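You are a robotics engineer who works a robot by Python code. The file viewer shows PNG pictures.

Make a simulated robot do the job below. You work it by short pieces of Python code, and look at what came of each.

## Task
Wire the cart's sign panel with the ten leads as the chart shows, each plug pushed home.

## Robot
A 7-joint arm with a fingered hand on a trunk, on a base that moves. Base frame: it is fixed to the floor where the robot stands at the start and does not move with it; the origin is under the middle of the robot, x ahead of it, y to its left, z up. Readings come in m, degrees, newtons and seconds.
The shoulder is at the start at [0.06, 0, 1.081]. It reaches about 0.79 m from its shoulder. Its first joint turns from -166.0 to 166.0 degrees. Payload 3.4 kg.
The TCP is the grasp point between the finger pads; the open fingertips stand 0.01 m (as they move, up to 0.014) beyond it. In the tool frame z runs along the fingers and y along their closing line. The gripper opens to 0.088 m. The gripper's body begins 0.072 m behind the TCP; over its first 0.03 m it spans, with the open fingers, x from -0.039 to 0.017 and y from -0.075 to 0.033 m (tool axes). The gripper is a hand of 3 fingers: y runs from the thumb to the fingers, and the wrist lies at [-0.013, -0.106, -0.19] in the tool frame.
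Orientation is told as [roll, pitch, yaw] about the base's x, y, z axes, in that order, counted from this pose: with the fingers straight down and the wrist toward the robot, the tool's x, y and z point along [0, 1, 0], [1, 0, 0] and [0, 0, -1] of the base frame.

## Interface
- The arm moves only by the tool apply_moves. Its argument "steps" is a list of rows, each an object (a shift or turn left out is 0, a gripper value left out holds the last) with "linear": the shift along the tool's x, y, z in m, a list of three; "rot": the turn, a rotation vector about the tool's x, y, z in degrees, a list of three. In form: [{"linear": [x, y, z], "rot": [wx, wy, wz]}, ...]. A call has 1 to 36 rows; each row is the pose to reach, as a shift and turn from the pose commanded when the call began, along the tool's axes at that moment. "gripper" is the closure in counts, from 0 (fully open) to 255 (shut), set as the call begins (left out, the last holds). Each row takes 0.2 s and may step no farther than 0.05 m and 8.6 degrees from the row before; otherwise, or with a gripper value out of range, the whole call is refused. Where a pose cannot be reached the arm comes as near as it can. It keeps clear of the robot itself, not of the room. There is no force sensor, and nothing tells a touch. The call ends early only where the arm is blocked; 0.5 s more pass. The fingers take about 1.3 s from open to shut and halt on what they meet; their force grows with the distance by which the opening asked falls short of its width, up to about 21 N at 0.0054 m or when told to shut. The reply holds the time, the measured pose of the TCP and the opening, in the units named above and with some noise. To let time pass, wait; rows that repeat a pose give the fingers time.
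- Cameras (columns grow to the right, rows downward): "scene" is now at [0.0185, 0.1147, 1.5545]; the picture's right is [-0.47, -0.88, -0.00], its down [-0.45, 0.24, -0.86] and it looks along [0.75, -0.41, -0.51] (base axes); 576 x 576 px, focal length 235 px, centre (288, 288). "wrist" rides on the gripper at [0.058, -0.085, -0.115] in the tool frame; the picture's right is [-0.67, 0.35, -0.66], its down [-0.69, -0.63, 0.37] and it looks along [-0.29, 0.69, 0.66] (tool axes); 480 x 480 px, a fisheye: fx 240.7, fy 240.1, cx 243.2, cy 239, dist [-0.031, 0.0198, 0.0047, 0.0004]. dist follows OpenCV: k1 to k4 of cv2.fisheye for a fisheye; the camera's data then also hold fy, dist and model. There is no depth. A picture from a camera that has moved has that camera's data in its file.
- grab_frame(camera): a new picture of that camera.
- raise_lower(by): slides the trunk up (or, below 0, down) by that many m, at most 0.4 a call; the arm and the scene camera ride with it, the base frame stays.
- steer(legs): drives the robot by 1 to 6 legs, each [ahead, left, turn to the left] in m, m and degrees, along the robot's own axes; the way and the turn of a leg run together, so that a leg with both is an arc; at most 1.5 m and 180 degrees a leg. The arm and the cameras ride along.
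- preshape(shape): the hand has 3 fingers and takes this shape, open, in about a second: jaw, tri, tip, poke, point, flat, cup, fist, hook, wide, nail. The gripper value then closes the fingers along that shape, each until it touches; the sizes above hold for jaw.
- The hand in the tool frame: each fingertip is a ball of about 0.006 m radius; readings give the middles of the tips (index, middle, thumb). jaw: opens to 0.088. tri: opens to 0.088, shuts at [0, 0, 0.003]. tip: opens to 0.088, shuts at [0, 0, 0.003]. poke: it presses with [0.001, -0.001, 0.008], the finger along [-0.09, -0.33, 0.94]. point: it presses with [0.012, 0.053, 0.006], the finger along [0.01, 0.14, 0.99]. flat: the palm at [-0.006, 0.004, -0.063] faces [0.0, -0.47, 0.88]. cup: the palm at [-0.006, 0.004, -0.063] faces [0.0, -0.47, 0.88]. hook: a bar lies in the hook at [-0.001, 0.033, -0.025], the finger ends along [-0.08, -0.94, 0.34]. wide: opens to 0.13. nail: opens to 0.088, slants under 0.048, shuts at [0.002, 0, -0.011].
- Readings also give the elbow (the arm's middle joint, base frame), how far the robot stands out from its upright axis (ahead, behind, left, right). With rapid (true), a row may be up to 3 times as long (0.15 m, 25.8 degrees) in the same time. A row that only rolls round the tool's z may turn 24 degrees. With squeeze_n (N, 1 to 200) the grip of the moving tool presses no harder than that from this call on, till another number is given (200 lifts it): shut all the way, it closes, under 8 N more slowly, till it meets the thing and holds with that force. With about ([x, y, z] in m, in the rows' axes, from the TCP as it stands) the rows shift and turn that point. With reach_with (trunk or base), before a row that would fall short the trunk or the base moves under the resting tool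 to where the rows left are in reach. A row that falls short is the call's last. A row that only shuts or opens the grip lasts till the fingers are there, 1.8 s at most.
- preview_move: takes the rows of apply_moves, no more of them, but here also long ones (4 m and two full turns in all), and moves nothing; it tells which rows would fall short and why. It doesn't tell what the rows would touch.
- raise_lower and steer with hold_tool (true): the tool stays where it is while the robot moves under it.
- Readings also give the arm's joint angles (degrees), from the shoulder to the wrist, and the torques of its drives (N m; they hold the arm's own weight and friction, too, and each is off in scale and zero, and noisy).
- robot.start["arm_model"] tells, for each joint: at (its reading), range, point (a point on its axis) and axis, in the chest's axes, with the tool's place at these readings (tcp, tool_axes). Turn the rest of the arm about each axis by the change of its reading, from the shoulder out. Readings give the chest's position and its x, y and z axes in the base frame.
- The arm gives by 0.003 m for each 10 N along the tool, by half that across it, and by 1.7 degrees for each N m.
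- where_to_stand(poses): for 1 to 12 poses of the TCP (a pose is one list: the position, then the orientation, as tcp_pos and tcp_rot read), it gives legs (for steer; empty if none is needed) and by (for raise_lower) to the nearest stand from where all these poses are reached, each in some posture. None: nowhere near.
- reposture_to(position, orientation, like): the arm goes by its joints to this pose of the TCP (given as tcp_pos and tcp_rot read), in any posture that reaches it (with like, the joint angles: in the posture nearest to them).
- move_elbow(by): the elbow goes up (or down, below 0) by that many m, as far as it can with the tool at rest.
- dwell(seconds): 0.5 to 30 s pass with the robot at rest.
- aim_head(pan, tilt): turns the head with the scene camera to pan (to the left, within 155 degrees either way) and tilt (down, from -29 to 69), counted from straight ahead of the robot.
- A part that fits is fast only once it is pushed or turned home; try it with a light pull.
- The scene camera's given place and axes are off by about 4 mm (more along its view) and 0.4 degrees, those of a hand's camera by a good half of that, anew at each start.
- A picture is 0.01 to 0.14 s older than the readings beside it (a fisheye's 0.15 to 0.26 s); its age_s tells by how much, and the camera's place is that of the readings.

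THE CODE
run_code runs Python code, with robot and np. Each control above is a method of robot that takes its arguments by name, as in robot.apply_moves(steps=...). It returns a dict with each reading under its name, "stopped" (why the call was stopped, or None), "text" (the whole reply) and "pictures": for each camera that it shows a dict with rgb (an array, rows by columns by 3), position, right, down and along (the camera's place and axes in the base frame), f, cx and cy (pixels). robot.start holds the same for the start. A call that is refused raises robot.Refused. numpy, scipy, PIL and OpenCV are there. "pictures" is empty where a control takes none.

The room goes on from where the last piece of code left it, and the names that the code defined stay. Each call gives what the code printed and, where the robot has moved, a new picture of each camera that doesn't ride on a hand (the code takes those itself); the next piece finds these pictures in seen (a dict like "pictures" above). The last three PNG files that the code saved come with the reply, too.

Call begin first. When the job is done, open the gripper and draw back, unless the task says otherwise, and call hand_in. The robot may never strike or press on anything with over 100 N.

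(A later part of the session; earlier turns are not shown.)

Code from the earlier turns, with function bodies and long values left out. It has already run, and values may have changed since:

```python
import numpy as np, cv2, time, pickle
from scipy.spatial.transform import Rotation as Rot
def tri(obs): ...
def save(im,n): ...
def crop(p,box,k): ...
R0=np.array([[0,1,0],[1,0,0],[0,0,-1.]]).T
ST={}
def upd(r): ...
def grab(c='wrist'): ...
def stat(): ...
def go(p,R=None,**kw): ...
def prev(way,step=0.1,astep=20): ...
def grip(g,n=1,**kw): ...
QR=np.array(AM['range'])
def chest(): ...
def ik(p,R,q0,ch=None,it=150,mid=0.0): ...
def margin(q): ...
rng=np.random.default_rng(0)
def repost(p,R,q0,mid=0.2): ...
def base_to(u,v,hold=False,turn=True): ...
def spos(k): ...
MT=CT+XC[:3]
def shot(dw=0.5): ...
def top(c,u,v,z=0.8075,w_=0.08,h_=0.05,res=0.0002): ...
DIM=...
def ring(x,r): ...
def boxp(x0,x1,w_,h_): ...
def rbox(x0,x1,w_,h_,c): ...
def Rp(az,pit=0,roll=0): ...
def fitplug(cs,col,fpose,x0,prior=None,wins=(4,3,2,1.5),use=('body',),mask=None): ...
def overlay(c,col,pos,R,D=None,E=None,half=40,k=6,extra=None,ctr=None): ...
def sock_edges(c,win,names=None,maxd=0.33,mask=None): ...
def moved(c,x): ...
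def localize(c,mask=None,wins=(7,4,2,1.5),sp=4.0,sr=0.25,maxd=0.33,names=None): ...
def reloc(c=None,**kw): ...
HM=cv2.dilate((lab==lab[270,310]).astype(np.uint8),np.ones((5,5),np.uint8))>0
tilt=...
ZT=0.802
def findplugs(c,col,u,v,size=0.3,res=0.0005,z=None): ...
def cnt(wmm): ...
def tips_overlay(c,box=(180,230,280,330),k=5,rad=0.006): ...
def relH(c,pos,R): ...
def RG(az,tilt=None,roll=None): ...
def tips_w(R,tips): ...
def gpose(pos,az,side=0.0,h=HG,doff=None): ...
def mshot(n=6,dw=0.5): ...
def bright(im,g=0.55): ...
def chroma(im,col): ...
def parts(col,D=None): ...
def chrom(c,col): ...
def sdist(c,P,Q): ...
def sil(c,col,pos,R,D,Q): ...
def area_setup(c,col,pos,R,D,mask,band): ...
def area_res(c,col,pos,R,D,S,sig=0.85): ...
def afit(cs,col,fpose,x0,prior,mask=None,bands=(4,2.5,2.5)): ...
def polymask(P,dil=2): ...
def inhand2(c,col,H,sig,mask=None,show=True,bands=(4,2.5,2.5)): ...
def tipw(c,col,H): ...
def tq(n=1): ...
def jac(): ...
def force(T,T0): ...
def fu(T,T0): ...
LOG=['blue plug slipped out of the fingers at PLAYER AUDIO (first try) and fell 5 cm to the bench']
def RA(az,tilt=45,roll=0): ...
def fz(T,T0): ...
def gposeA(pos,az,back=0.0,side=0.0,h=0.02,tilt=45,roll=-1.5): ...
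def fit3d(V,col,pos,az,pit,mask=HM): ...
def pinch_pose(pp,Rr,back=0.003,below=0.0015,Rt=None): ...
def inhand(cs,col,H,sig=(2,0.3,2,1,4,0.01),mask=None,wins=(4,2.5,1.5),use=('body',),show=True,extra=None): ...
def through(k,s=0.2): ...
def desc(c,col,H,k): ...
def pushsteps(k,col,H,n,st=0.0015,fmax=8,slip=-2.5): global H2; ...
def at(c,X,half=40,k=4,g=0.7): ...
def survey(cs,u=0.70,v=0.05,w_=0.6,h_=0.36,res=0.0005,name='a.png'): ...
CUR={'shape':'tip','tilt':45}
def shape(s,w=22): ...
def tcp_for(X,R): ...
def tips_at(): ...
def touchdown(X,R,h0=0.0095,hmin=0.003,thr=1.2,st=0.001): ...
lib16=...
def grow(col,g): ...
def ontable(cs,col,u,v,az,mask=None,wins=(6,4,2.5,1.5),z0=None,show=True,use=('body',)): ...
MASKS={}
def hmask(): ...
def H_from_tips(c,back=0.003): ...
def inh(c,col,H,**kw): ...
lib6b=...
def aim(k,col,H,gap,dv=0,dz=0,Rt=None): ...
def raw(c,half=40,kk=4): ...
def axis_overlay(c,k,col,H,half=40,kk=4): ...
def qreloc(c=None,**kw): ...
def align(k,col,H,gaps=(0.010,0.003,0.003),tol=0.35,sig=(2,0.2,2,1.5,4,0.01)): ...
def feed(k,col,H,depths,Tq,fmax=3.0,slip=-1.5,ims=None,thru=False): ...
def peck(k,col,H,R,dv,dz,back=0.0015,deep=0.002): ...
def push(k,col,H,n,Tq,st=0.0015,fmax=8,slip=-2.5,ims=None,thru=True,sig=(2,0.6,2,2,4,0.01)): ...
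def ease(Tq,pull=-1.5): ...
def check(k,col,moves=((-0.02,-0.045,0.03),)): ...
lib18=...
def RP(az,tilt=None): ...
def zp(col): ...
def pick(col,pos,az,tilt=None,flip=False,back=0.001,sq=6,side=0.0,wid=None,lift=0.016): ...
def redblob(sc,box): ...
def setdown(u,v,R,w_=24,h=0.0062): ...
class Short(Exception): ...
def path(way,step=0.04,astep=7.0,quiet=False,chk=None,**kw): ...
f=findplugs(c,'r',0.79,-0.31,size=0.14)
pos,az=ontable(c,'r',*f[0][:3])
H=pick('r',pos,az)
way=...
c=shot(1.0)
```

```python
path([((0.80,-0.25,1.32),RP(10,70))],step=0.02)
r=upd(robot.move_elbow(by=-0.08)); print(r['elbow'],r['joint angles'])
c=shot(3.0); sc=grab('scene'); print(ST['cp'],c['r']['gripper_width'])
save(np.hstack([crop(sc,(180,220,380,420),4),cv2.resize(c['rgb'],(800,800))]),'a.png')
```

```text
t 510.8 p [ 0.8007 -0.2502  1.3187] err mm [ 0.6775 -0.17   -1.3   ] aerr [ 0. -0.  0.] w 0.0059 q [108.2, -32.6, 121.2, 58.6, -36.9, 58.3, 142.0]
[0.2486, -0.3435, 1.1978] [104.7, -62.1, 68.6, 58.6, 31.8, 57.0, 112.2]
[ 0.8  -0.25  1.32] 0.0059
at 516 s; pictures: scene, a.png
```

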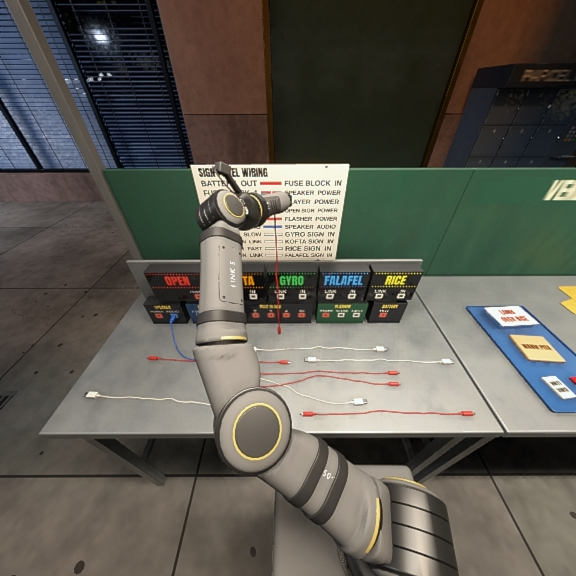

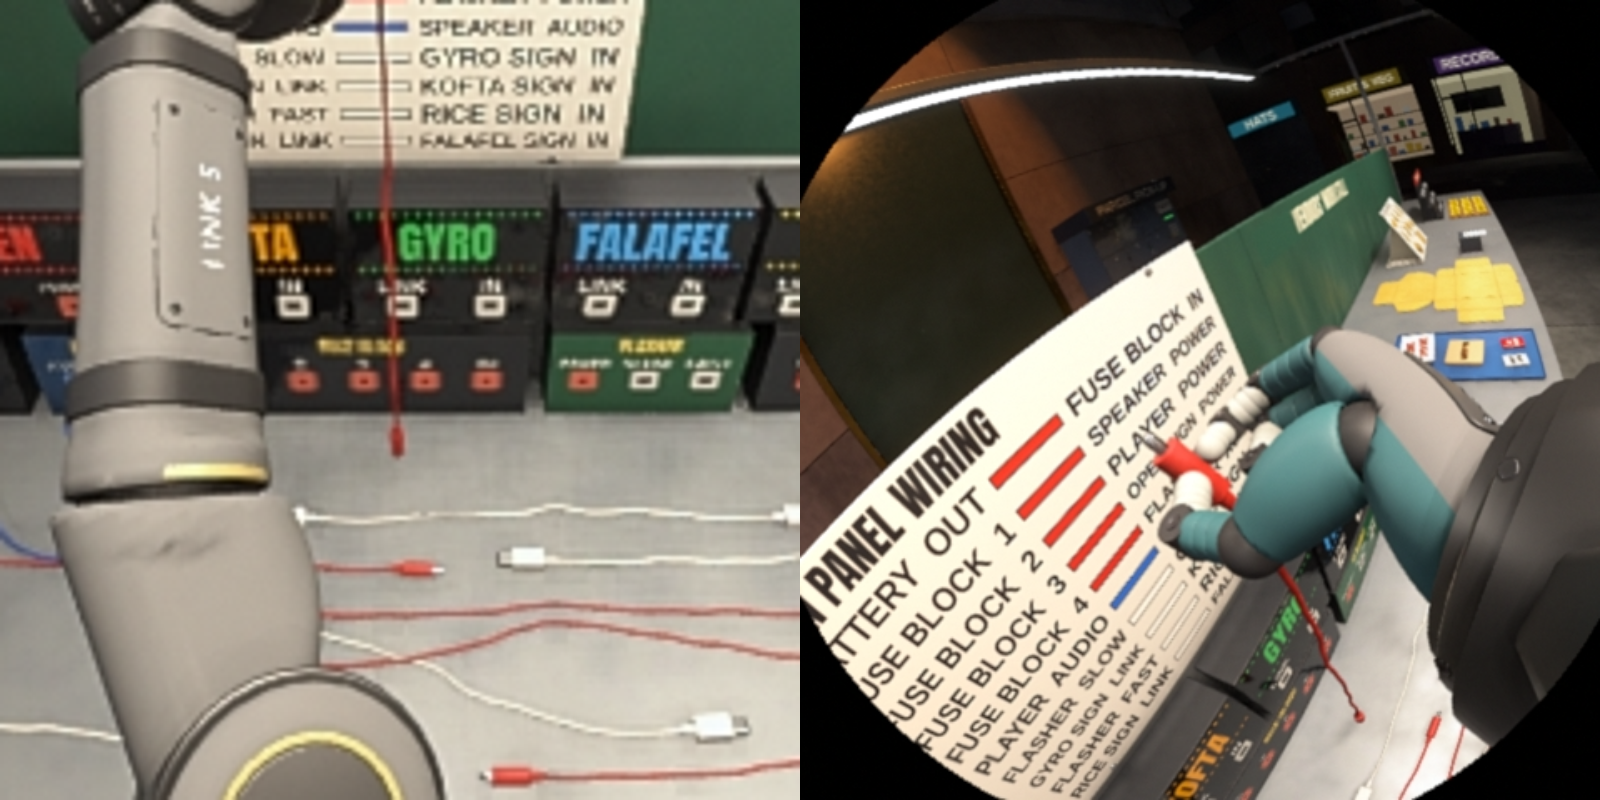

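```python
X,e=tri([(sc,(279.3,330)),(c,(335.5,430))]); off=X-ST['cp']; print(X,e,off)
z0=ZT+0.024-off[2]; u0=0.79-off[0]; v0=-0.235-off[1]; print(u0,v0,z0)
way=[((u0,v0,z0+0.02),RP(5,65)),((u0,v0-0.01,z0-0.015),RP(5,65)),((0.805,v0-0.07,z0-0.08),RP(5,60)),((0.805,v0-0.19,z0-0.22),RP(0,50)),((0.805,v0-0.30,z0-0.35),RP(0,40)),((0.81,-0.655,0.86),RP(0,35))]
print(prev(way,step=0.1,astep=60))
```

```text
[ 0.78   -0.2567  0.8601] [1.034577061986297, 1.6614870110547235] [-0.02   -0.0067 -0.4599]
0.8099811536854147 -0.22828357157667634 1.2858721777017226
every row is in reach
fingertips at the last pose, as now bent (base frame): [[0.536, -0.897, 0.869], [0.513, -0.878, 0.892], [0.541, -0.878, 0.869]]
at 516 s; pictures: scene
```

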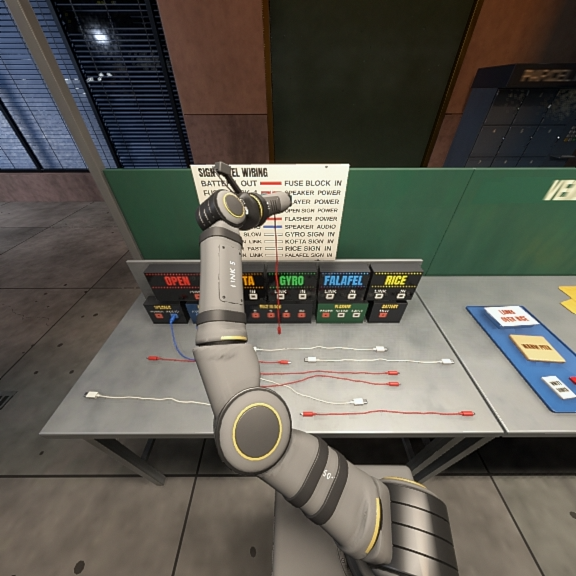

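```python
path(way[:1],step=0.015); shot(1.5)
path(way[1:],step=0.02,astep=5)
c=qreloc(wins=(10,6,4,2,1.5)); print(ST['lx'],ST['lq'],c['r']['gripper_width'],c['r']['fingertips']); sc=grab('scene')
save(np.hstack([crop(sc,(220,220,420,420),4),cv2.resize(c['rgb'],(800,800))]),'a.png')
```

```text
t 517.5 p [ 0.81   -0.2297  1.306 ] err mm [ 0.0145 -1.4201  0.1278] aerr [-0.   0.2  0.1] w 0.0 q [120.4, -61.2, 72.6, 31.0, 31.7, 76.1, 119.7]
t 526.9 p [ 0.8111 -0.657   0.8603] err mm [ 1.0992 -1.9907  0.3   ] aerr [-0.  -0.   0.2] w 0.0 q [151.7, -67.0, 123.1, 91.7, 41.5, 8.6, 72.4]
[-0.8421 -1.807  -0.0479  0.0709  0.2783 -0.1997 -0.1605] ({'FAST': 44, 'BAT': 44, 'RLINK': 44, 'RIN': 44}, 0.1) 0.0 [[0.0028, 0.0019, -0.0098], [-0.0069, -0.0019, -0.049], [0.0016, -0.006, -0.0106]]
at 527 s; pictures: scene, a.png
```

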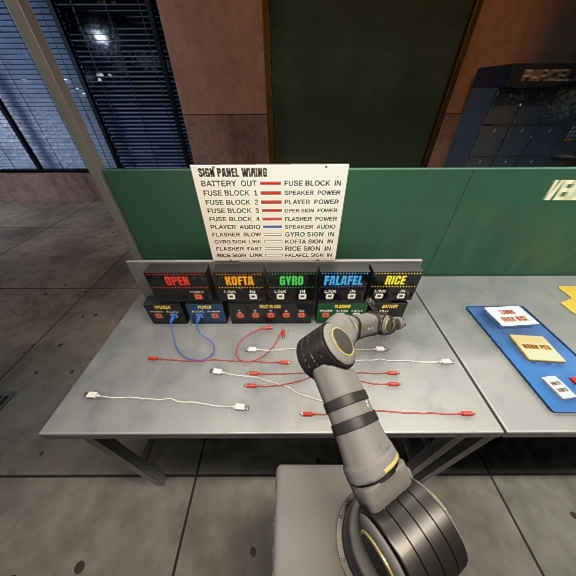

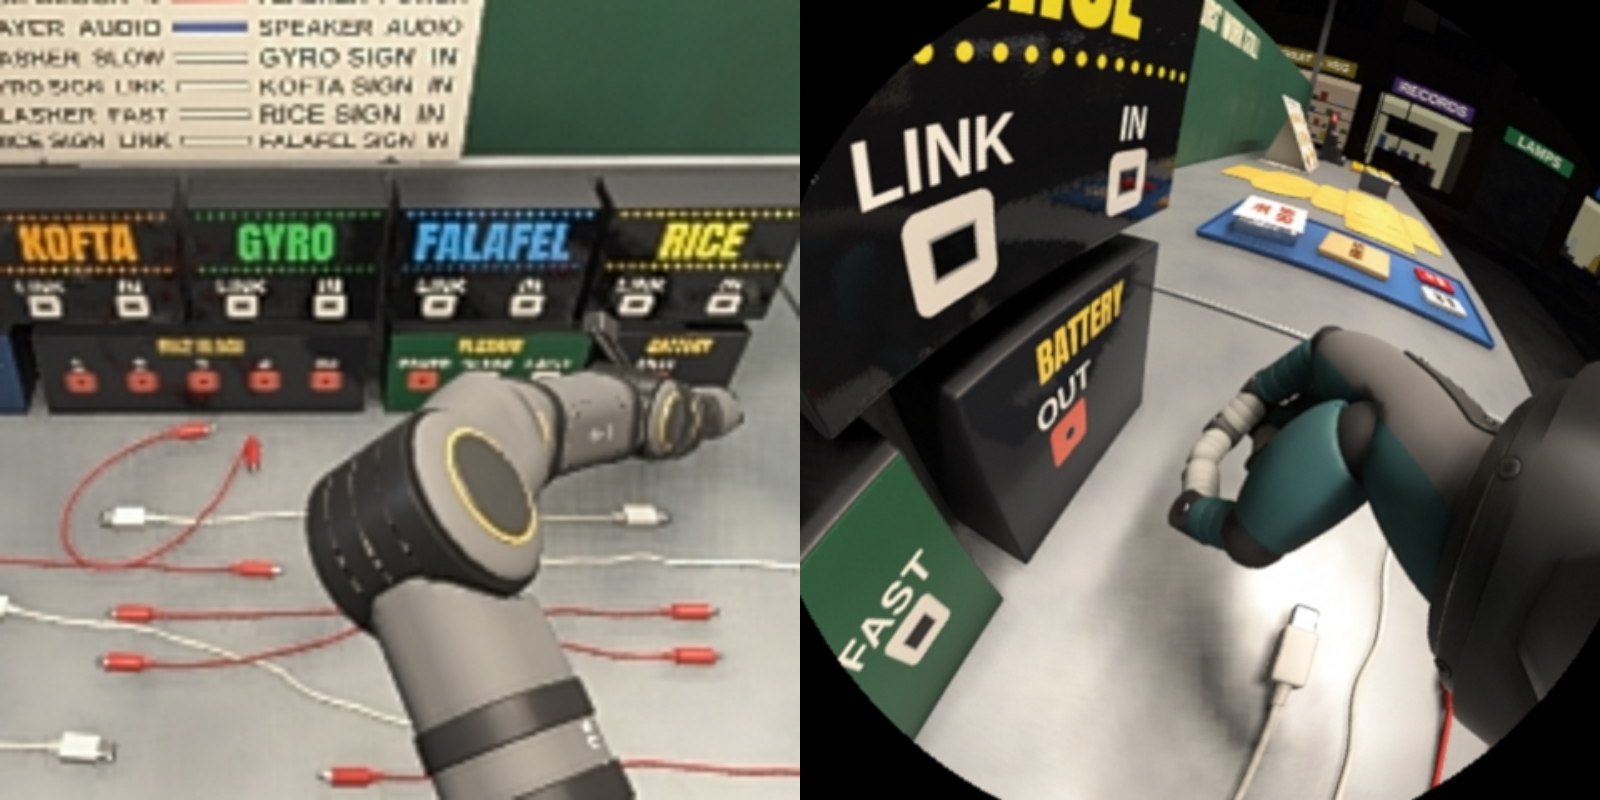

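```python
LOG.append('a red lead slipped from the pinch while hanging and fell about 0.5 m onto the bench')
grip(cnt(23)); go((0.72,-0.55,0.95),RP(45,20),quiet=True)
r=repost((0.70,-0.40,0.93),R0,[45,50,45,115,-70,20,50],mid=0.0)
go((0.76,-0.34,0.92),quiet=True)
c=qreloc(wins=(10,6,4,2,1.5)); print(ST['lx'],ST['lq']); print(findplugs(c,'r',0.76,-0.22,size=0.3))
survey([c],u=0.74,v=-0.2,w_=0.4,h_=0.28,res=0.0004)
```

```text
aim q [ 43.  20.  53. 122. -69.  20.  65.] 6.291328573227804e-08
t 534.9 p [ 0.6993 -0.4     0.9303] err mm [-0.6757  0.0425  0.3   ] aerr [0.1 0.1 0.2] w 0.0236 q [39.0, 18.9, 49.2, 121.3, -64.8, 18.0, 61.7]
[-2.3913  0.9936 -1.5331 -0.2202  0.0077 -0.2901 -0.0715] ({'FB1': 44, 'FB2': 44, 'FB3': 44, 'FB4': 44, 'FBIN': 44, 'KLINK': 21, 'KIN': 44, 'GLINK': 44, 'GIN': 36}, 0.12)
[(np.float64(0.8116), np.float64(-0.2648), np.float64(-174.6), 446), (np.float64(0.8382), np.float64(-0.2031), np.float64(-81.4), 548), (np.float64(0.6838), np.float64(-0.2714), np.float64(-93.0), 354)]
at 537 s; pictures: scene, a.png
```

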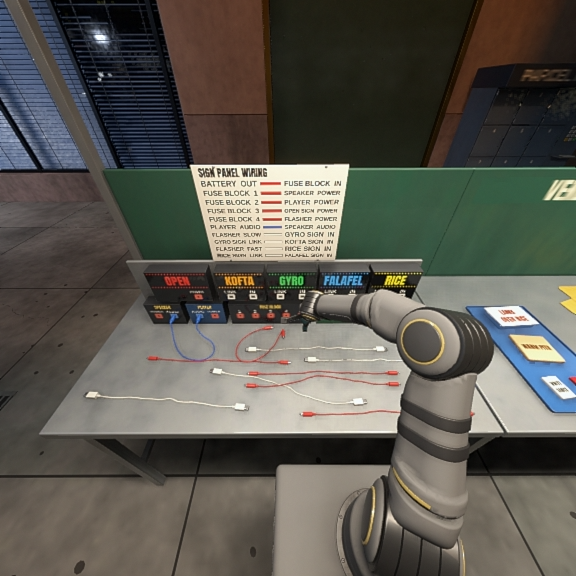

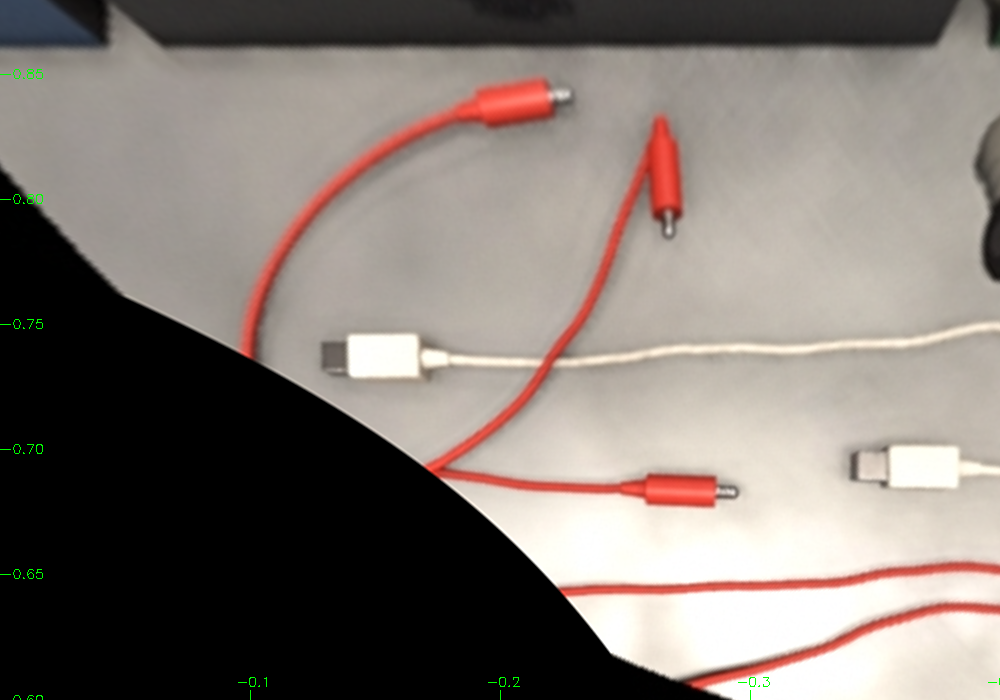

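```python
WV=[]
for p_,R_ in [((0.76,-0.68,0.87),RP(90,0)),((0.80,-0.66,0.86),RP(90,0)),((0.70,-0.64,0.86),RP(90,0)),((0.76,-0.70,0.86),RP(30,30)),((0.75,-0.56,0.87),RP(130,0))]:
    go(p_,R_,quiet=True); c=qreloc(); print(ST['lx'].round(1),ST['lq'][1]); WV.append(c)
f=findplugs(WV[0],'w',0.73,-0.625,size=0.1); print(f)
save(np.hstack([at(c,np.array([0.73,-0.627,0.808]),half=36,k=4,g=1.3) for c in WV]),'b.png')
save(np.hstack([top(c,0.735,-0.627,z=0.808,w_=0.07,h_=0.05,res=0.00025) for c in WV]),'a.png')
```

```text
[-1.4 -0.2 -0.8 -0.1 -0.1 -0.1 -0.1] 0.1
[ 2.2  1.4  0.4 -0.   0.1 -0.1 -0.1] 0.1
[ 0.2 -0.8 -0.3 -0.   0.1 -0.1 -0. ] 0.11
[ 0.5 -0.1  1.4  0.2  0.3  0.  -0.1] 0.1
[-0.9  0.2 -0.6 -0.1 -0.6  0.  -0. ] 0.09
[(np.float64(0.7374), np.float64(-0.6166), np.float64(-89.0), 466), (np.float64(0.6853), np.float64(-0.6166), np.float64(87.5), 942)]
at 550 s; pictures: scene, b.png, a.png
```

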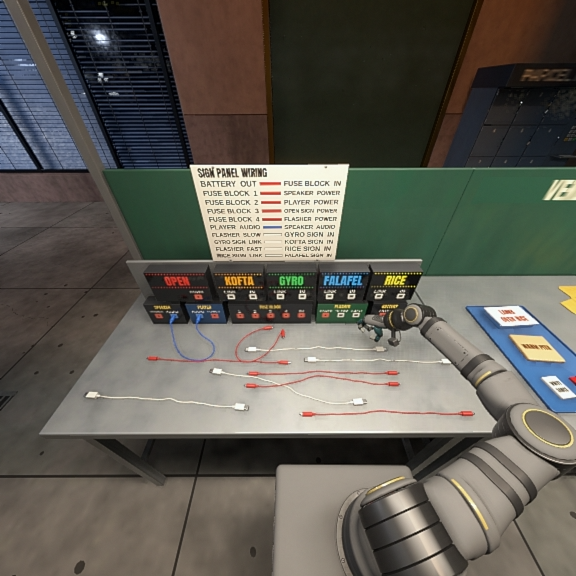

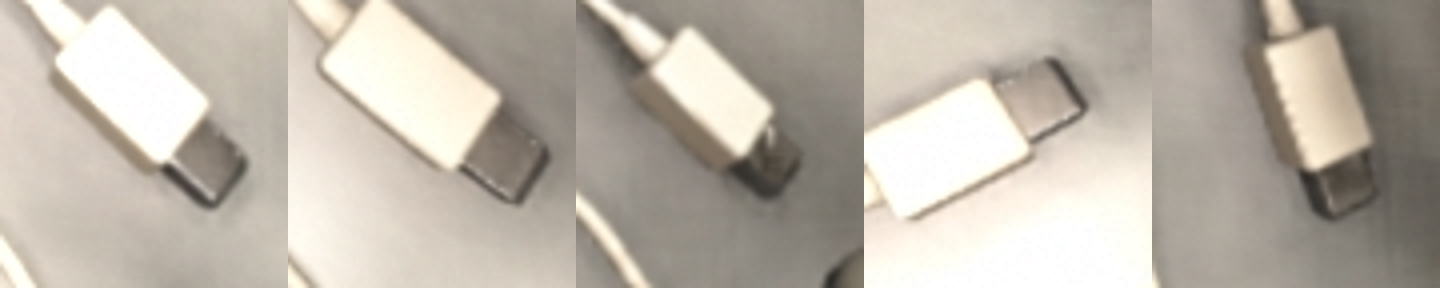

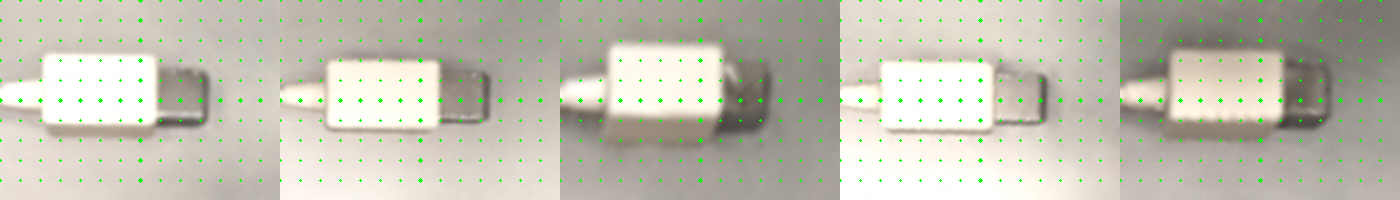

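```python
lib20=r'''
def parts(col,D=None):
    D=D or DIM[col]; h=D['L']/2
    boot=np.vstack([ring(-h,D['b0']),ring(-h-D['bl'],D['b1'])])
    if col=='w':
        i=D['ins']; c=0.001; a=h-i; b=D['Wd']/2-i; z=D['H']/2-i
        topf=np.array([[sx*x,sy*y,z] for sx in (-1,1) for sy in (-1,1) for x,y in ((a,b-c),(a-c,b))])
        pin=np.vstack([boxp(h,h+D['pl']-0.0012,D['pw'],D['ph']),boxp(h,h+D['pl'],D['pw']-0.0016,D['ph']-0.0016)])
        return {'body':rbox(-h,h,D['Wd'],D['H'],0.0012),'pin':pin,'boot':boot,'top':topf}
    return {'body':np.vstack([ring(-h,D['R']),ring(h,D['R'])]),'pin':np.vstack([ring(h,D['pr']),ring(h+D['pl']-0.0012,D['pr']),ring(h+D['pl'],D['pr']*0.55)]),'boot':boot}
'''
exec(lib20); open('lib20.py','w').write(lib20)
lib6b=lib6b.replace("if any((H[o][2][:,:2]@q+H[o][2][:,2]).max()<1.2 for o in H if o!=k): continue","if k!='top' and any((H[o][2][:,:2]@q+H[o][2][:,2]).max()<1.2 for o in H if o!=k and o!='top'): continue\n            if k=='top' and ((H['boot'][2][:,:2]@q+H['boot'][2][:,2]).max()<1.0 or ((H['body'][2][:,:2]@q+H['body'][2][:,2]).max()>-1.0 and (H['pin'][2][:,:2]@q+H['pin'][2][:,2]).max()>0)): continue")
lib6b=lib6b.replace("sc=min(g[j],40)","if k=='top' and pr[j-4].sum()<pr[j+4].sum(): continue\n                    sc=min(g[j],40)")
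exec(lib6b); open('lib6b.py','w').write(lib6b)
DIM['w'].update(L=0.0275,Wd=0.0168,H=0.013,pl=0.012,pw=0.012,ph=0.008,ins=0.0003,bl=0.011,b1=0.0025)
ks=['L','Wd','H','pl','pw','ph','ins']
def fp(x,i):
    D=dict(DIM['w'])
    for j,k in enumerate(ks): D[k]+=x[4+j]/1000
    return np.array([0.7358,-0.6170,0.8085])+x[:3]/1000+np.r_[x[11+2*i:13+2*i]/1000,0],Rp(-90+x[3]),D
x,Es,q=fitplug(WV,'w',fp,np.zeros(21),prior=lambda y:np.r_[0.05*y[:11],y[11:]/0.6],wins=(4,3,2,1.5),use=('body','top','pin'),mask=HM); print(x.round(2),q,fp(x,0))
save(np.hstack([overlay(c,'w',*fp(x,i),E=Es[i],k=4,half=40) for i,c in enumerate(WV)]),'a.png')
```

```text
[-0.22 -0.24 -0.85 -0.5  -0.19  0.1  -0.97  1.05  0.1  -1.26 -0.14  0.11 -0.    0.03 -0.01 -0.15  0.01 -0.28  0.65  0.11 -0.06] (756, 0.18) (array([ 0.7357, -0.6172,  0.8077]), array([[-0.0087,  1.    ,  0.    ],
       [-1.    , -0.0087,  0.    ],
       [ 0.    ,  0.    ,  1.    ]]), {'L': np.float64(0.027306647071543354), 'Wd': np.float64(0.016904469179958827), 'H': np.float64(0.012026908490371432), 'pl': np.float64(0.013046415663599488), 'pw': np.float64(0.012099052852440787), 'ph': np.float64(0.0067441492438145), 'b0': 0.0042, 'b1': 0.0025, 'bl': 0.011, 'cr': 0.002, 'ins': np.float64(0.00016204300904864338)})
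at 550 s; pictures: a.png
```

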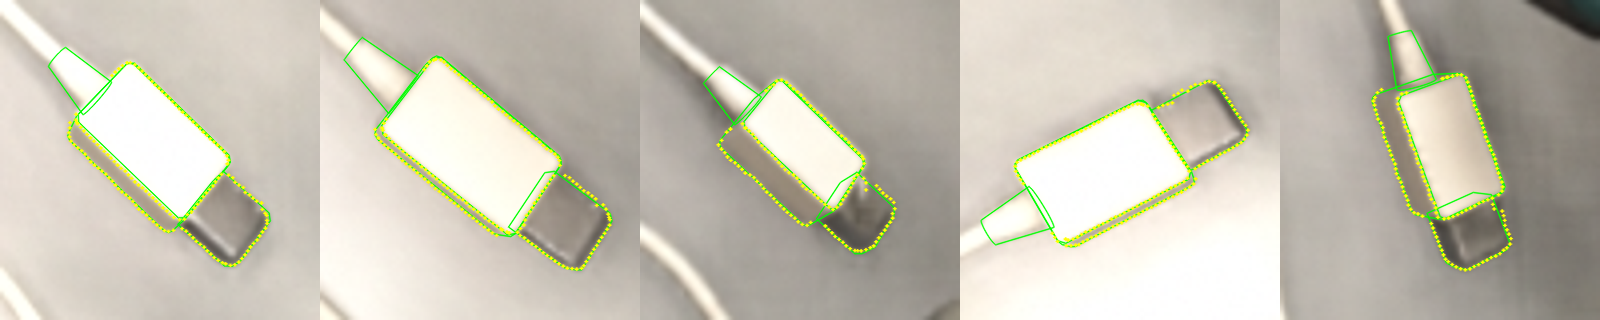

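```python
DIM['w'].update(L=0.0273,Wd=0.0169,H=0.012,pl=0.013,pw=0.012,ph=0.0072,ins=0.0002)
USE={'r':('body',),'b':('body',),'w':('body','top','pin')}
lib21=lib16[:lib16.index('MASKS={}')].replace("use=('body',)):","use=None):").replace("use=use)","use=use or USE[col])")
exec(lib21)
def inh(c,col,H,**kw):
    kw.setdefault('mask',MASKS[(CUR['shape'],'shut')]); kw.setdefault('use',USE[col]); return inhand(c,col,H,**kw)
def zp(col): return ZT+(0.0066 if col!='w' else 0.0058)
lib18=lib18.replace("h=touchdown(X,R,h0=0.0085,thr=1.8)","Tq=tq(); X[2]=ZT+HP; go(tcp_for(X,R),R,quiet=True,step=0.003); print('down F %.1f'%fz(tq(),Tq),end=' ')").replace("def zp(col): return ZT+(0.0066 if col!='w' else DIM['w']['H']/2)\n","HP=0.0038\n")
exec(lib18); open('lib18.py','w').write(lib18)
def rake(a,b,R,h=0.0052,up=0.04):
    if ST['r']['gripper_width']>0.003: grip(255,squeeze_n=6)
    T_=lambda p,z:tcp_for((p[0],p[1],ZT+z),R)
    go(T_(a,0.035),R,quiet=True); c=qreloc()
    path([(T_(a,0.015),R),(T_(a,h),R)],step=0.008,quiet=True,chk=False); go(T_(b,h),R,step=0.008,quiet=True)
    d=np.array(a)-np.array(b); d*=0.003/np.linalg.norm(d)
    path([(T_(np.array(b)+d,h+0.002),R),(T_(np.array(b)+d,up),R)],step=0.015,quiet=True,chk=False)
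Rk=RP(0,12)
go((0.72,-0.6,0.88),RP(60,10),quiet=True)
rake((0.712,-0.612),(0.675,-0.612),Rk)
rake((0.756,-0.606),(0.729,-0.606),Rk)
grip(cnt(27)); go((0.735,-0.665,0.87),RP(0,20),quiet=True)
c=qreloc(); f=findplugs(c,'w',0.715,-0.617,size=0.08); print(f)
survey([c],u=0.71,v=-0.6,w_=0.25,h_=0.16,res=0.0004)
```

```text
[]
at 570 s; pictures: scene, a.png
```

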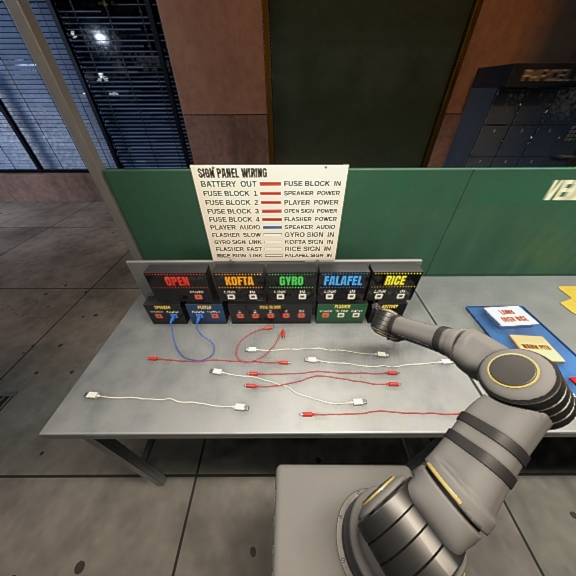

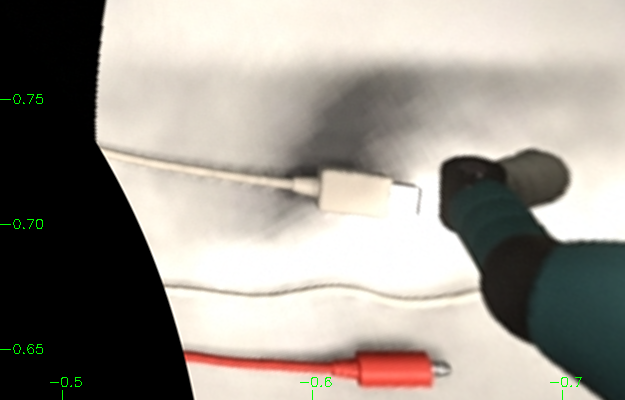

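```python
def sols(p,R,ch=None,n=25):
    S=[]
    for i in range(n):
        q0=rng.uniform(QR[:,0],QR[:,1])*0.8; q0[1]=abs(q0[1])
        q,e,P=ik(p,R,q0,ch=ch,mid=0.2,it=100)
        if e<1e-3 and q[1]>0 and not any(np.abs(q-s_[0]).max()<25 for s_ in S): S.append((q,P))
    return sorted(S,key=lambda s_:-margin(s_[0]))
Rt=RP(-83); pt=tcp_for((0.7125,-0.617,0.808),Rt); c0,C0=chest()
for vb in (-0.55,-0.42,-0.3):
    print(vb)
    for q,P in sols(pt,Rt,ch=(np.array([0.2,vb,c0[2]]),np.eye(3)),n=12)[:3]: print('  ',q.round(0),round(margin(q)),P[3].round(2),P[5].round(2))
stat()
print(prev([((0.70,-0.62,0.89),RP(-20)),(pt+[0,0,0.04],Rt),(pt,Rt)],step=0.3,astep=30))
```

```text
-0.55
   [  -8.   86.   -2.   32.  -30.  106. -163.] 9 [ 0.52 -0.51  1.05] [ 0.81 -0.48  0.93]
   [ -25.  102.  -82.   32. -134. -108.   -3.] 7 [ 0.5  -0.47  1.01] [ 0.81 -0.48  0.93]
   [   3.   90.   36.   32.  114. -113.   24.] 2 [ 0.52 -0.54  1.04] [ 0.81 -0.48  0.93]
-0.42
   [  16.   88.   32.   34.  109. -105.   13.] 10 [ 0.52 -0.47  1.05] [ 0.81 -0.48  0.93]
   [  15.   88.   28.   34.  -67.  104. -167.] 5 [ 0.52 -0.47  1.05] [ 0.81 -0.48  0.93]
   [-11.  95. -61.  34.  20.  95. 172.] 0 [ 0.52 -0.4   1.03] [ 0.81 -0.48  0.93]
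-0.3
t 570.1 p [ 0.7382 -0.6654  0.8712] err mm [ 2.8691 -0.1571  0.2444] aerr [-0.  -0.2  0.4] w 0.026 q [59.3, 57.2, 58.3, 101.6, -107.3, 66.3, 143.2]
every row is in reach
fingertips at the last pose, as now bent (base frame): [[0.446, -0.819, 0.807], [0.473, -0.799, 0.824], [0.484, -0.827, 0.806]]
at 570 s; pictures: scene
```

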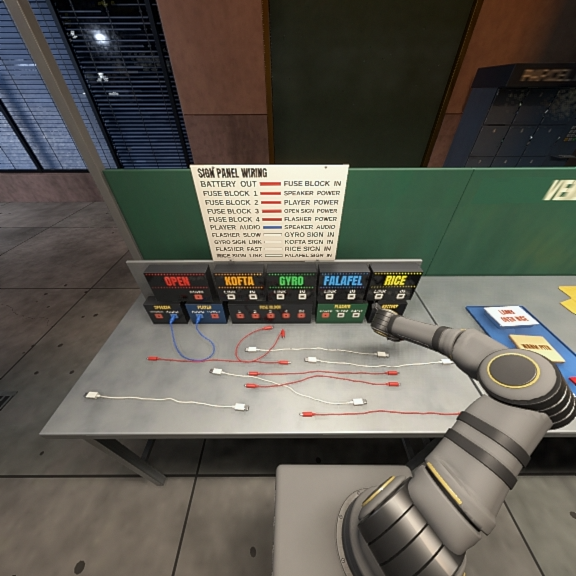

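```python
path([((0.69,-0.62,0.89),RP(-20)),(pt+[-0.03,0,0.05],Rt)],astep=6)
c=shot(); sc=grab('scene'); print(ST['r']['elbow'],ST['r']['chest position'])
cA=c
save(np.hstack([crop(sc,(260,230,460,430),4),cv2.resize(c['rgb'],(800,800),interpolation=cv2.INTER_CUBIC)]),'a.png')
```

```text
t 575.9 p [ 0.6864 -0.6225  0.8483] err mm [3.684  0.0713 0.0028] aerr [-0.1 -0.3  0.7] w 0.026 q [-23.5, 78.8, -53.0, 61.1, 8.5, 87.0, 171.8]
[0.3494, -0.5237, 1.0996] [0.0342, -0.4892, 1.067]
at 576 s; pictures: scene, a.png
```

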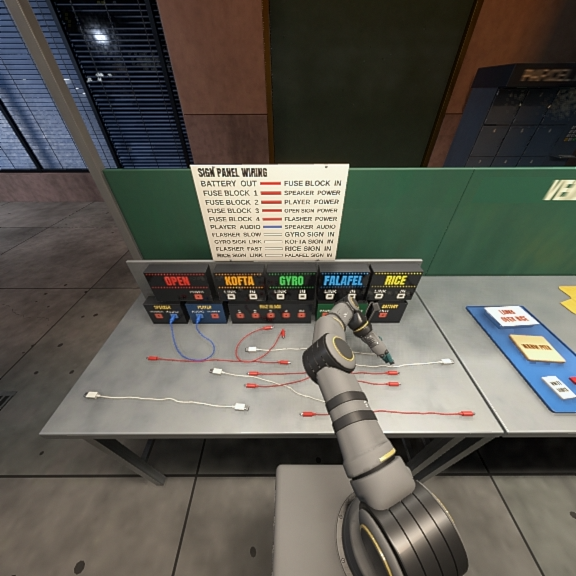

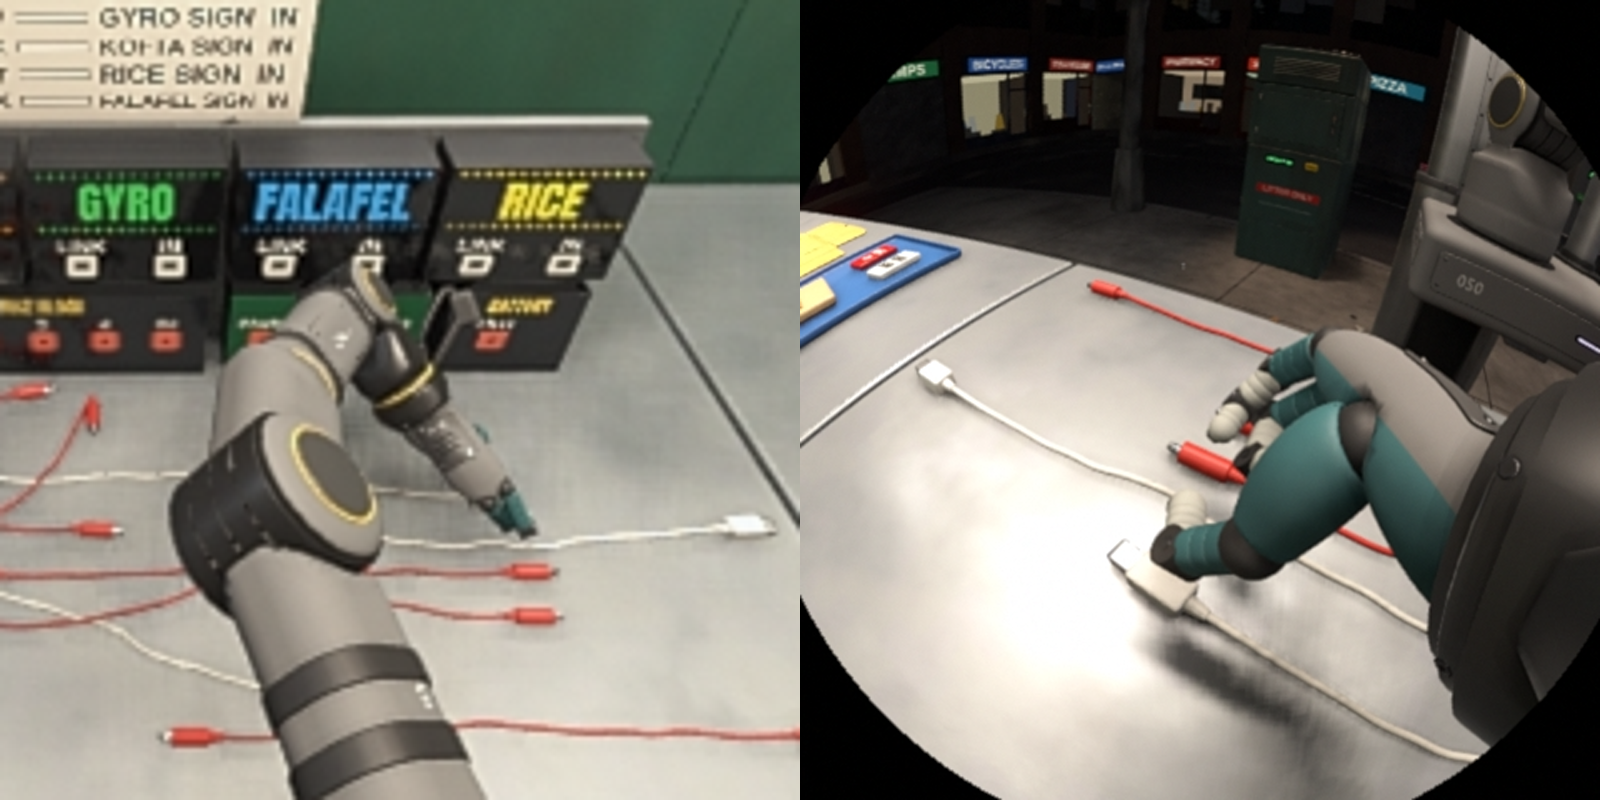

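```python
lib6b=lib6b.replace("if k=='top' and pr[j-4].sum()<pr[j+4].sum(): continue\n                    ",""); exec(lib6b); open('lib6b.py','w').write(lib6b)
lib18=lib18.replace("wid=None,lift=0.016)","wid=None,lift=0.016,daz=0)").replace("def Rof(az): return RP(az+180 if flip else az,tilt)","def Rof(az): return RP((az+180 if flip else az)+daz,tilt)")
exec(lib18); open('lib18.py','w').write(lib18)
pos,az=ontable(cA,'w',0.7125,-0.617,-95,z0=zp('w')); ov0=ST['ov']
R=RP(-83); go(tcp_for((pos[0],pos[1],ZT+0.026),R),R,step=0.015)
c=shot(); pos,az=ontable(c,'w',pos[0],pos[1],az,z0=zp('w')); print(ST['r']['joint torques'])
save(np.hstack([ov0,ST['ov'],raw(c)]),'a.png')
```

```text
plug [ 0.7139 -0.6157  0.8078] az -98.7 g 0.10 (125, 0.21)
t 577.7 p [ 0.7173 -0.6214  0.8168] err mm [ 3.1325 -0.0731 -1.4972] aerr [-0.1 -0.3  0.8] w 0.026 q [-14.6, 88.9, -54.3, 38.2, 12.2, 96.6, 173.6]
plug [ 0.7129 -0.616   0.8078] az -98.0 g 0.22 (105, 0.2)
[-0.59, -13.85, -2.96, -1.65, -0.6, 0.38, -0.05]
at 578 s; pictures: scene, a.png
```

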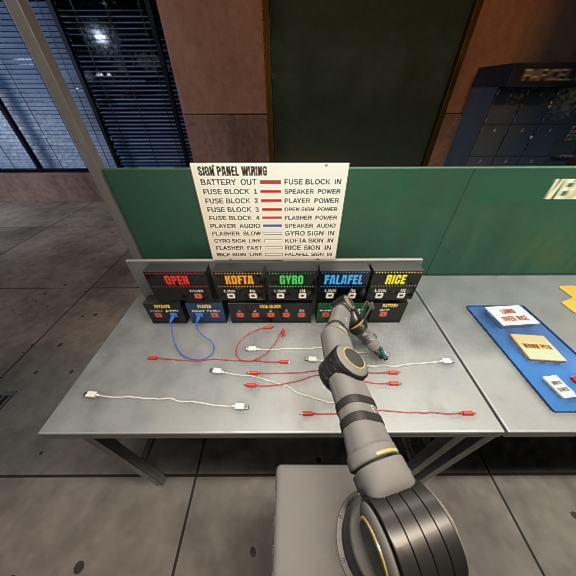

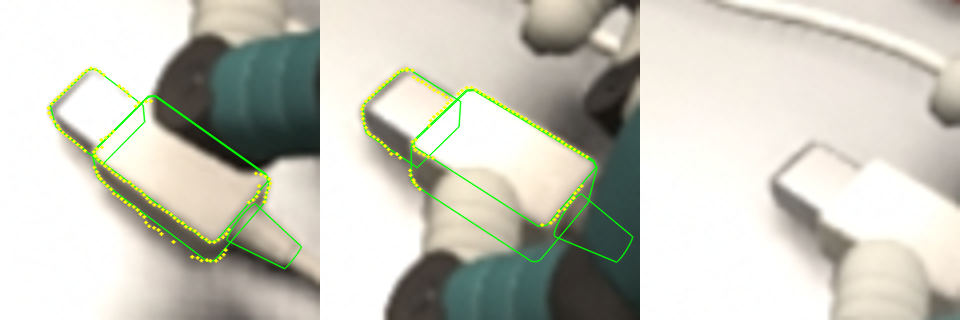

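```python
H=pick('w',pos,az,daz=11); stat()
Hn=(H[0],RP(0).T)
Hd=inh(ST['pd'],'w',Hn,sig=(4,0.2,4,8,4,3),wins=(7,4,2.5,1.5))
save(np.hstack([ST['pim'][:,320:],ST['ov']]),'a.png')
```

```text
weak localisation None none
plug [ 0.713  -0.6163  0.8078] az -97.3 g 0.15 (115, 0.14)
plug [ 0.7131 -0.6163  0.8078] az -98.0 g 0.25 (150, 0.26)
down F 5.0 held w 0.0134 0.0124 [[0.0022, 0.0111, -0.0098], [0.0017, -0.0152, -0.0128]]
t 585.7 p [ 0.717  -0.6211  0.8108] err mm [ 3.8459 -0.1443 -1.2972] aerr [ 0.  -0.6  0.8] w 0.0124 q [-8.2, 108.4, -118.8, 23.6, 76.9, 112.7, 169.5]
inhand [ 2.06 -0.    0.85 -8.74 -0.58 -2.31  0.21] (151, 0.24)
at 586 s; pictures: scene, a.png
```

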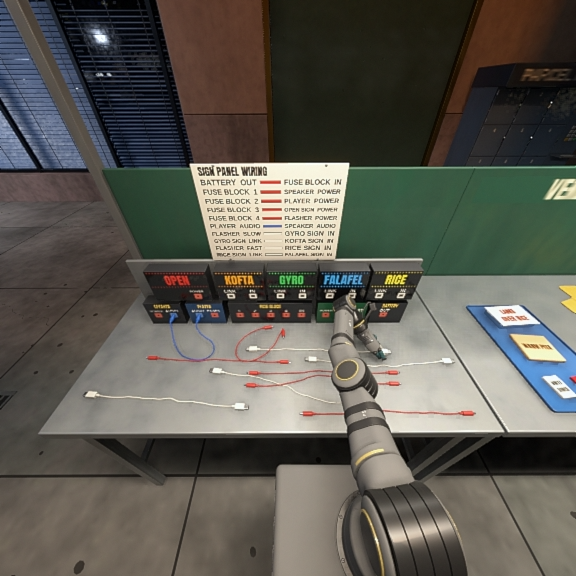

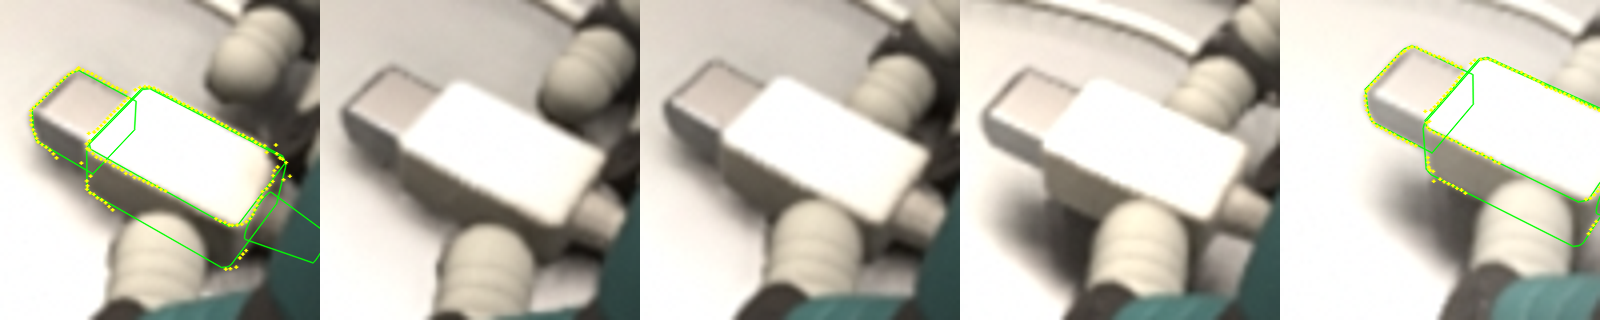

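```python
def carry(pts,**kw):
    way=[(tcp_for(p_,RP(a_)),RP(a_)) for p_,a_ in pts]; path(way,step=0.025,astep=5,**kw)
    if ST['r']['gripper_width']<0.002: raise Exception('LOST the plug')
carry([((0.70,-0.61,0.845),-80),((0.73,-0.56,0.86),-35),((0.80,-0.493,0.852),0)])
c=qreloc(wins=(10,6,4,2,1.5)); print(ST['lx'],ST['lq'],c['r']['fingertips'])
H=inh(c,'w',Hd,sig=(2,0.3,2,8,5,3),wins=(7,4,2.5,1.5)); print(desc(c,'w',H,'SLOW'))
save(np.hstack([cv2.resize(c['rgb'],(640,640),interpolation=cv2.INTER_CUBIC),np.vstack([ST['ov'],raw(c)])]),'a.png')
```

```text
t 589.9 p [ 0.8055 -0.4932  0.8434] err mm [-0.0502  0.215   1.1028] aerr [-0.4 -0.5  0.6] w 0.0121 q [-62.3, 89.8, -75.0, 97.7, 62.6, 24.0, 88.0]
[-0.5645  0.9869  1.3281 -0.0908 -0.1083  0.2994 -0.1382] ({'FPOW': 44, 'SLOW': 44, 'FAST': 44, 'BAT': 43, 'FLINK': 38, 'FIN': 44, 'RLINK': 44}, 0.14) [[0.0022, 0.0111, -0.0098], [-0.0077, -0.0018, -0.046], [0.0027, -0.0157, -0.0121]]
inhand [ 0.77 -0.02 -0.19  2.61  2.84 -0.35  0.04] (148, 0.15)
tip [-35.18   0.03   3.66] az -5.7 pit 2.3
at 590 s; pictures: scene, a.png
```

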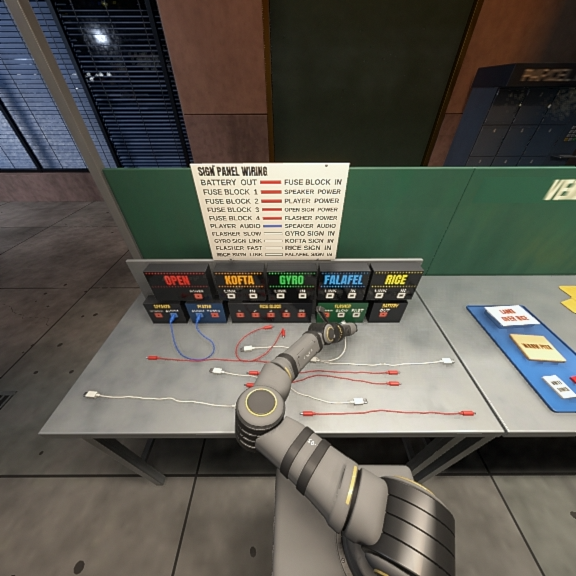

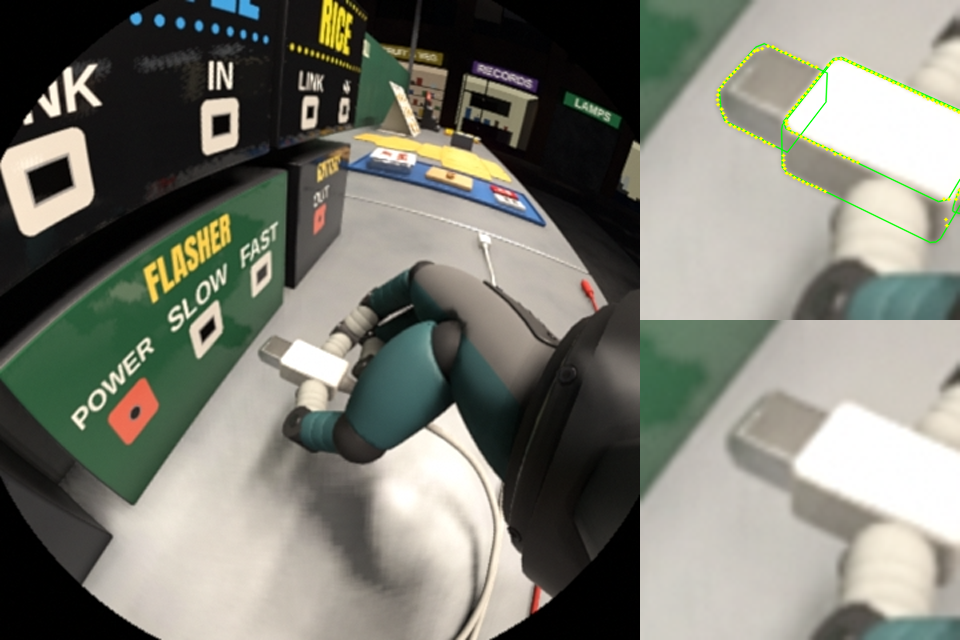

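```python
def aim(k,col,H,gap,dv=0,dz=0,Rt=None):
    if Rt is None:
        if col=='w': Rt=H[1].T
        else:
            Rn=RP(0); ax=Rn@H[1][:,0]; w_=np.cross(ax,[1,0,0]); s=np.linalg.norm(w_)
            Rt=Rot.from_rotvec(w_/max(s,1e-9)*np.arcsin(s)).as_matrix()@Rn
    tip=H[0]+H[1][:,0]*(0.014+DIM[col]['pl'])
    p=spos(k)+np.array([-gap,dv,dz])-Rt@tip
    if (p+Rt@MT)[0]>0.846: raise Exception('camera too near the panel %s'%(p+Rt@MT))
    return p,Rt
SGW=(2,0.2,2,3,4,3)
c,H=align('SLOW','w',H,sig=SGW); print(Rot.from_matrix(ST['cR']@H[1]).as_euler('xyz',degrees=True))
ims=[np.vstack([raw(c),axis_overlay(c,'SLOW','w',H)])]
go(aim('SLOW','w',H,0.0015,Rt=ST['cR'])[0],quiet=True); Tq0=tq(2)
c,H2=feed('SLOW','w',H,(0,0.0015,0.003,0.0045),Tq0,ims=ims,fmax=2.5)
save(np.hstack(ims),'a.png')
```

```text
align 0.01 tip [-9.62 -0.07 -0.72] az -1.7 pit -0.3 [-0.2 -0.  -0.2 -1.6 -0.3  0.9  0.1] (149, 0.19)
align 0.003 tip [-3.15  0.06  0.55] az 0.4 pit 1.1 [-0.2  0.  -0.2 -1.1  0.6  1.2  0.1] (149, 0.19)
align 0.003 tip [-3.19 -0.37  0.02] az 0.1 pit 0.1 [-0.1  0.  -0.1 -1.   0.9  0.9  0.1] (148, 0.17)
[-0.4968 -0.1247  0.0554]
feed 0.0 F -0.3 [ 0.1 -0.2 -0.4] tip [0.34 1.73 1.86] az 1.2 pit 1.5 [-0.4  1.1  1.6  1.1  1.4] (148, 0.14) w 0.0121
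feed 1.5 F 0.9 [ 1.2  0.2 -0.3] tip [ 1.99 -0.38 -0.93] az -1.7 pit -1.8 [-0.3 -0.1  0.  -1.8 -1.9] (152, 0.19) w 0.0121
feed 3.0 F 2.2 [ 2.6  0.1 -0.5] tip [ 2.32 -1.16 -1.94] az -2.3 pit -2.6 [-0.5 -0.2 -0.2 -2.4 -2.8] (151, 0.2) w 0.0121
feed 4.5 F 2.3 [2.2 0.4 0.1] tip [3.48 3.61 4.18] az 6.8 pit 8.3 [-0.4  0.6  0.8  6.6  8.2] (139, 0.37) w 0.0128
at 600 s; pictures: scene, a.png
```

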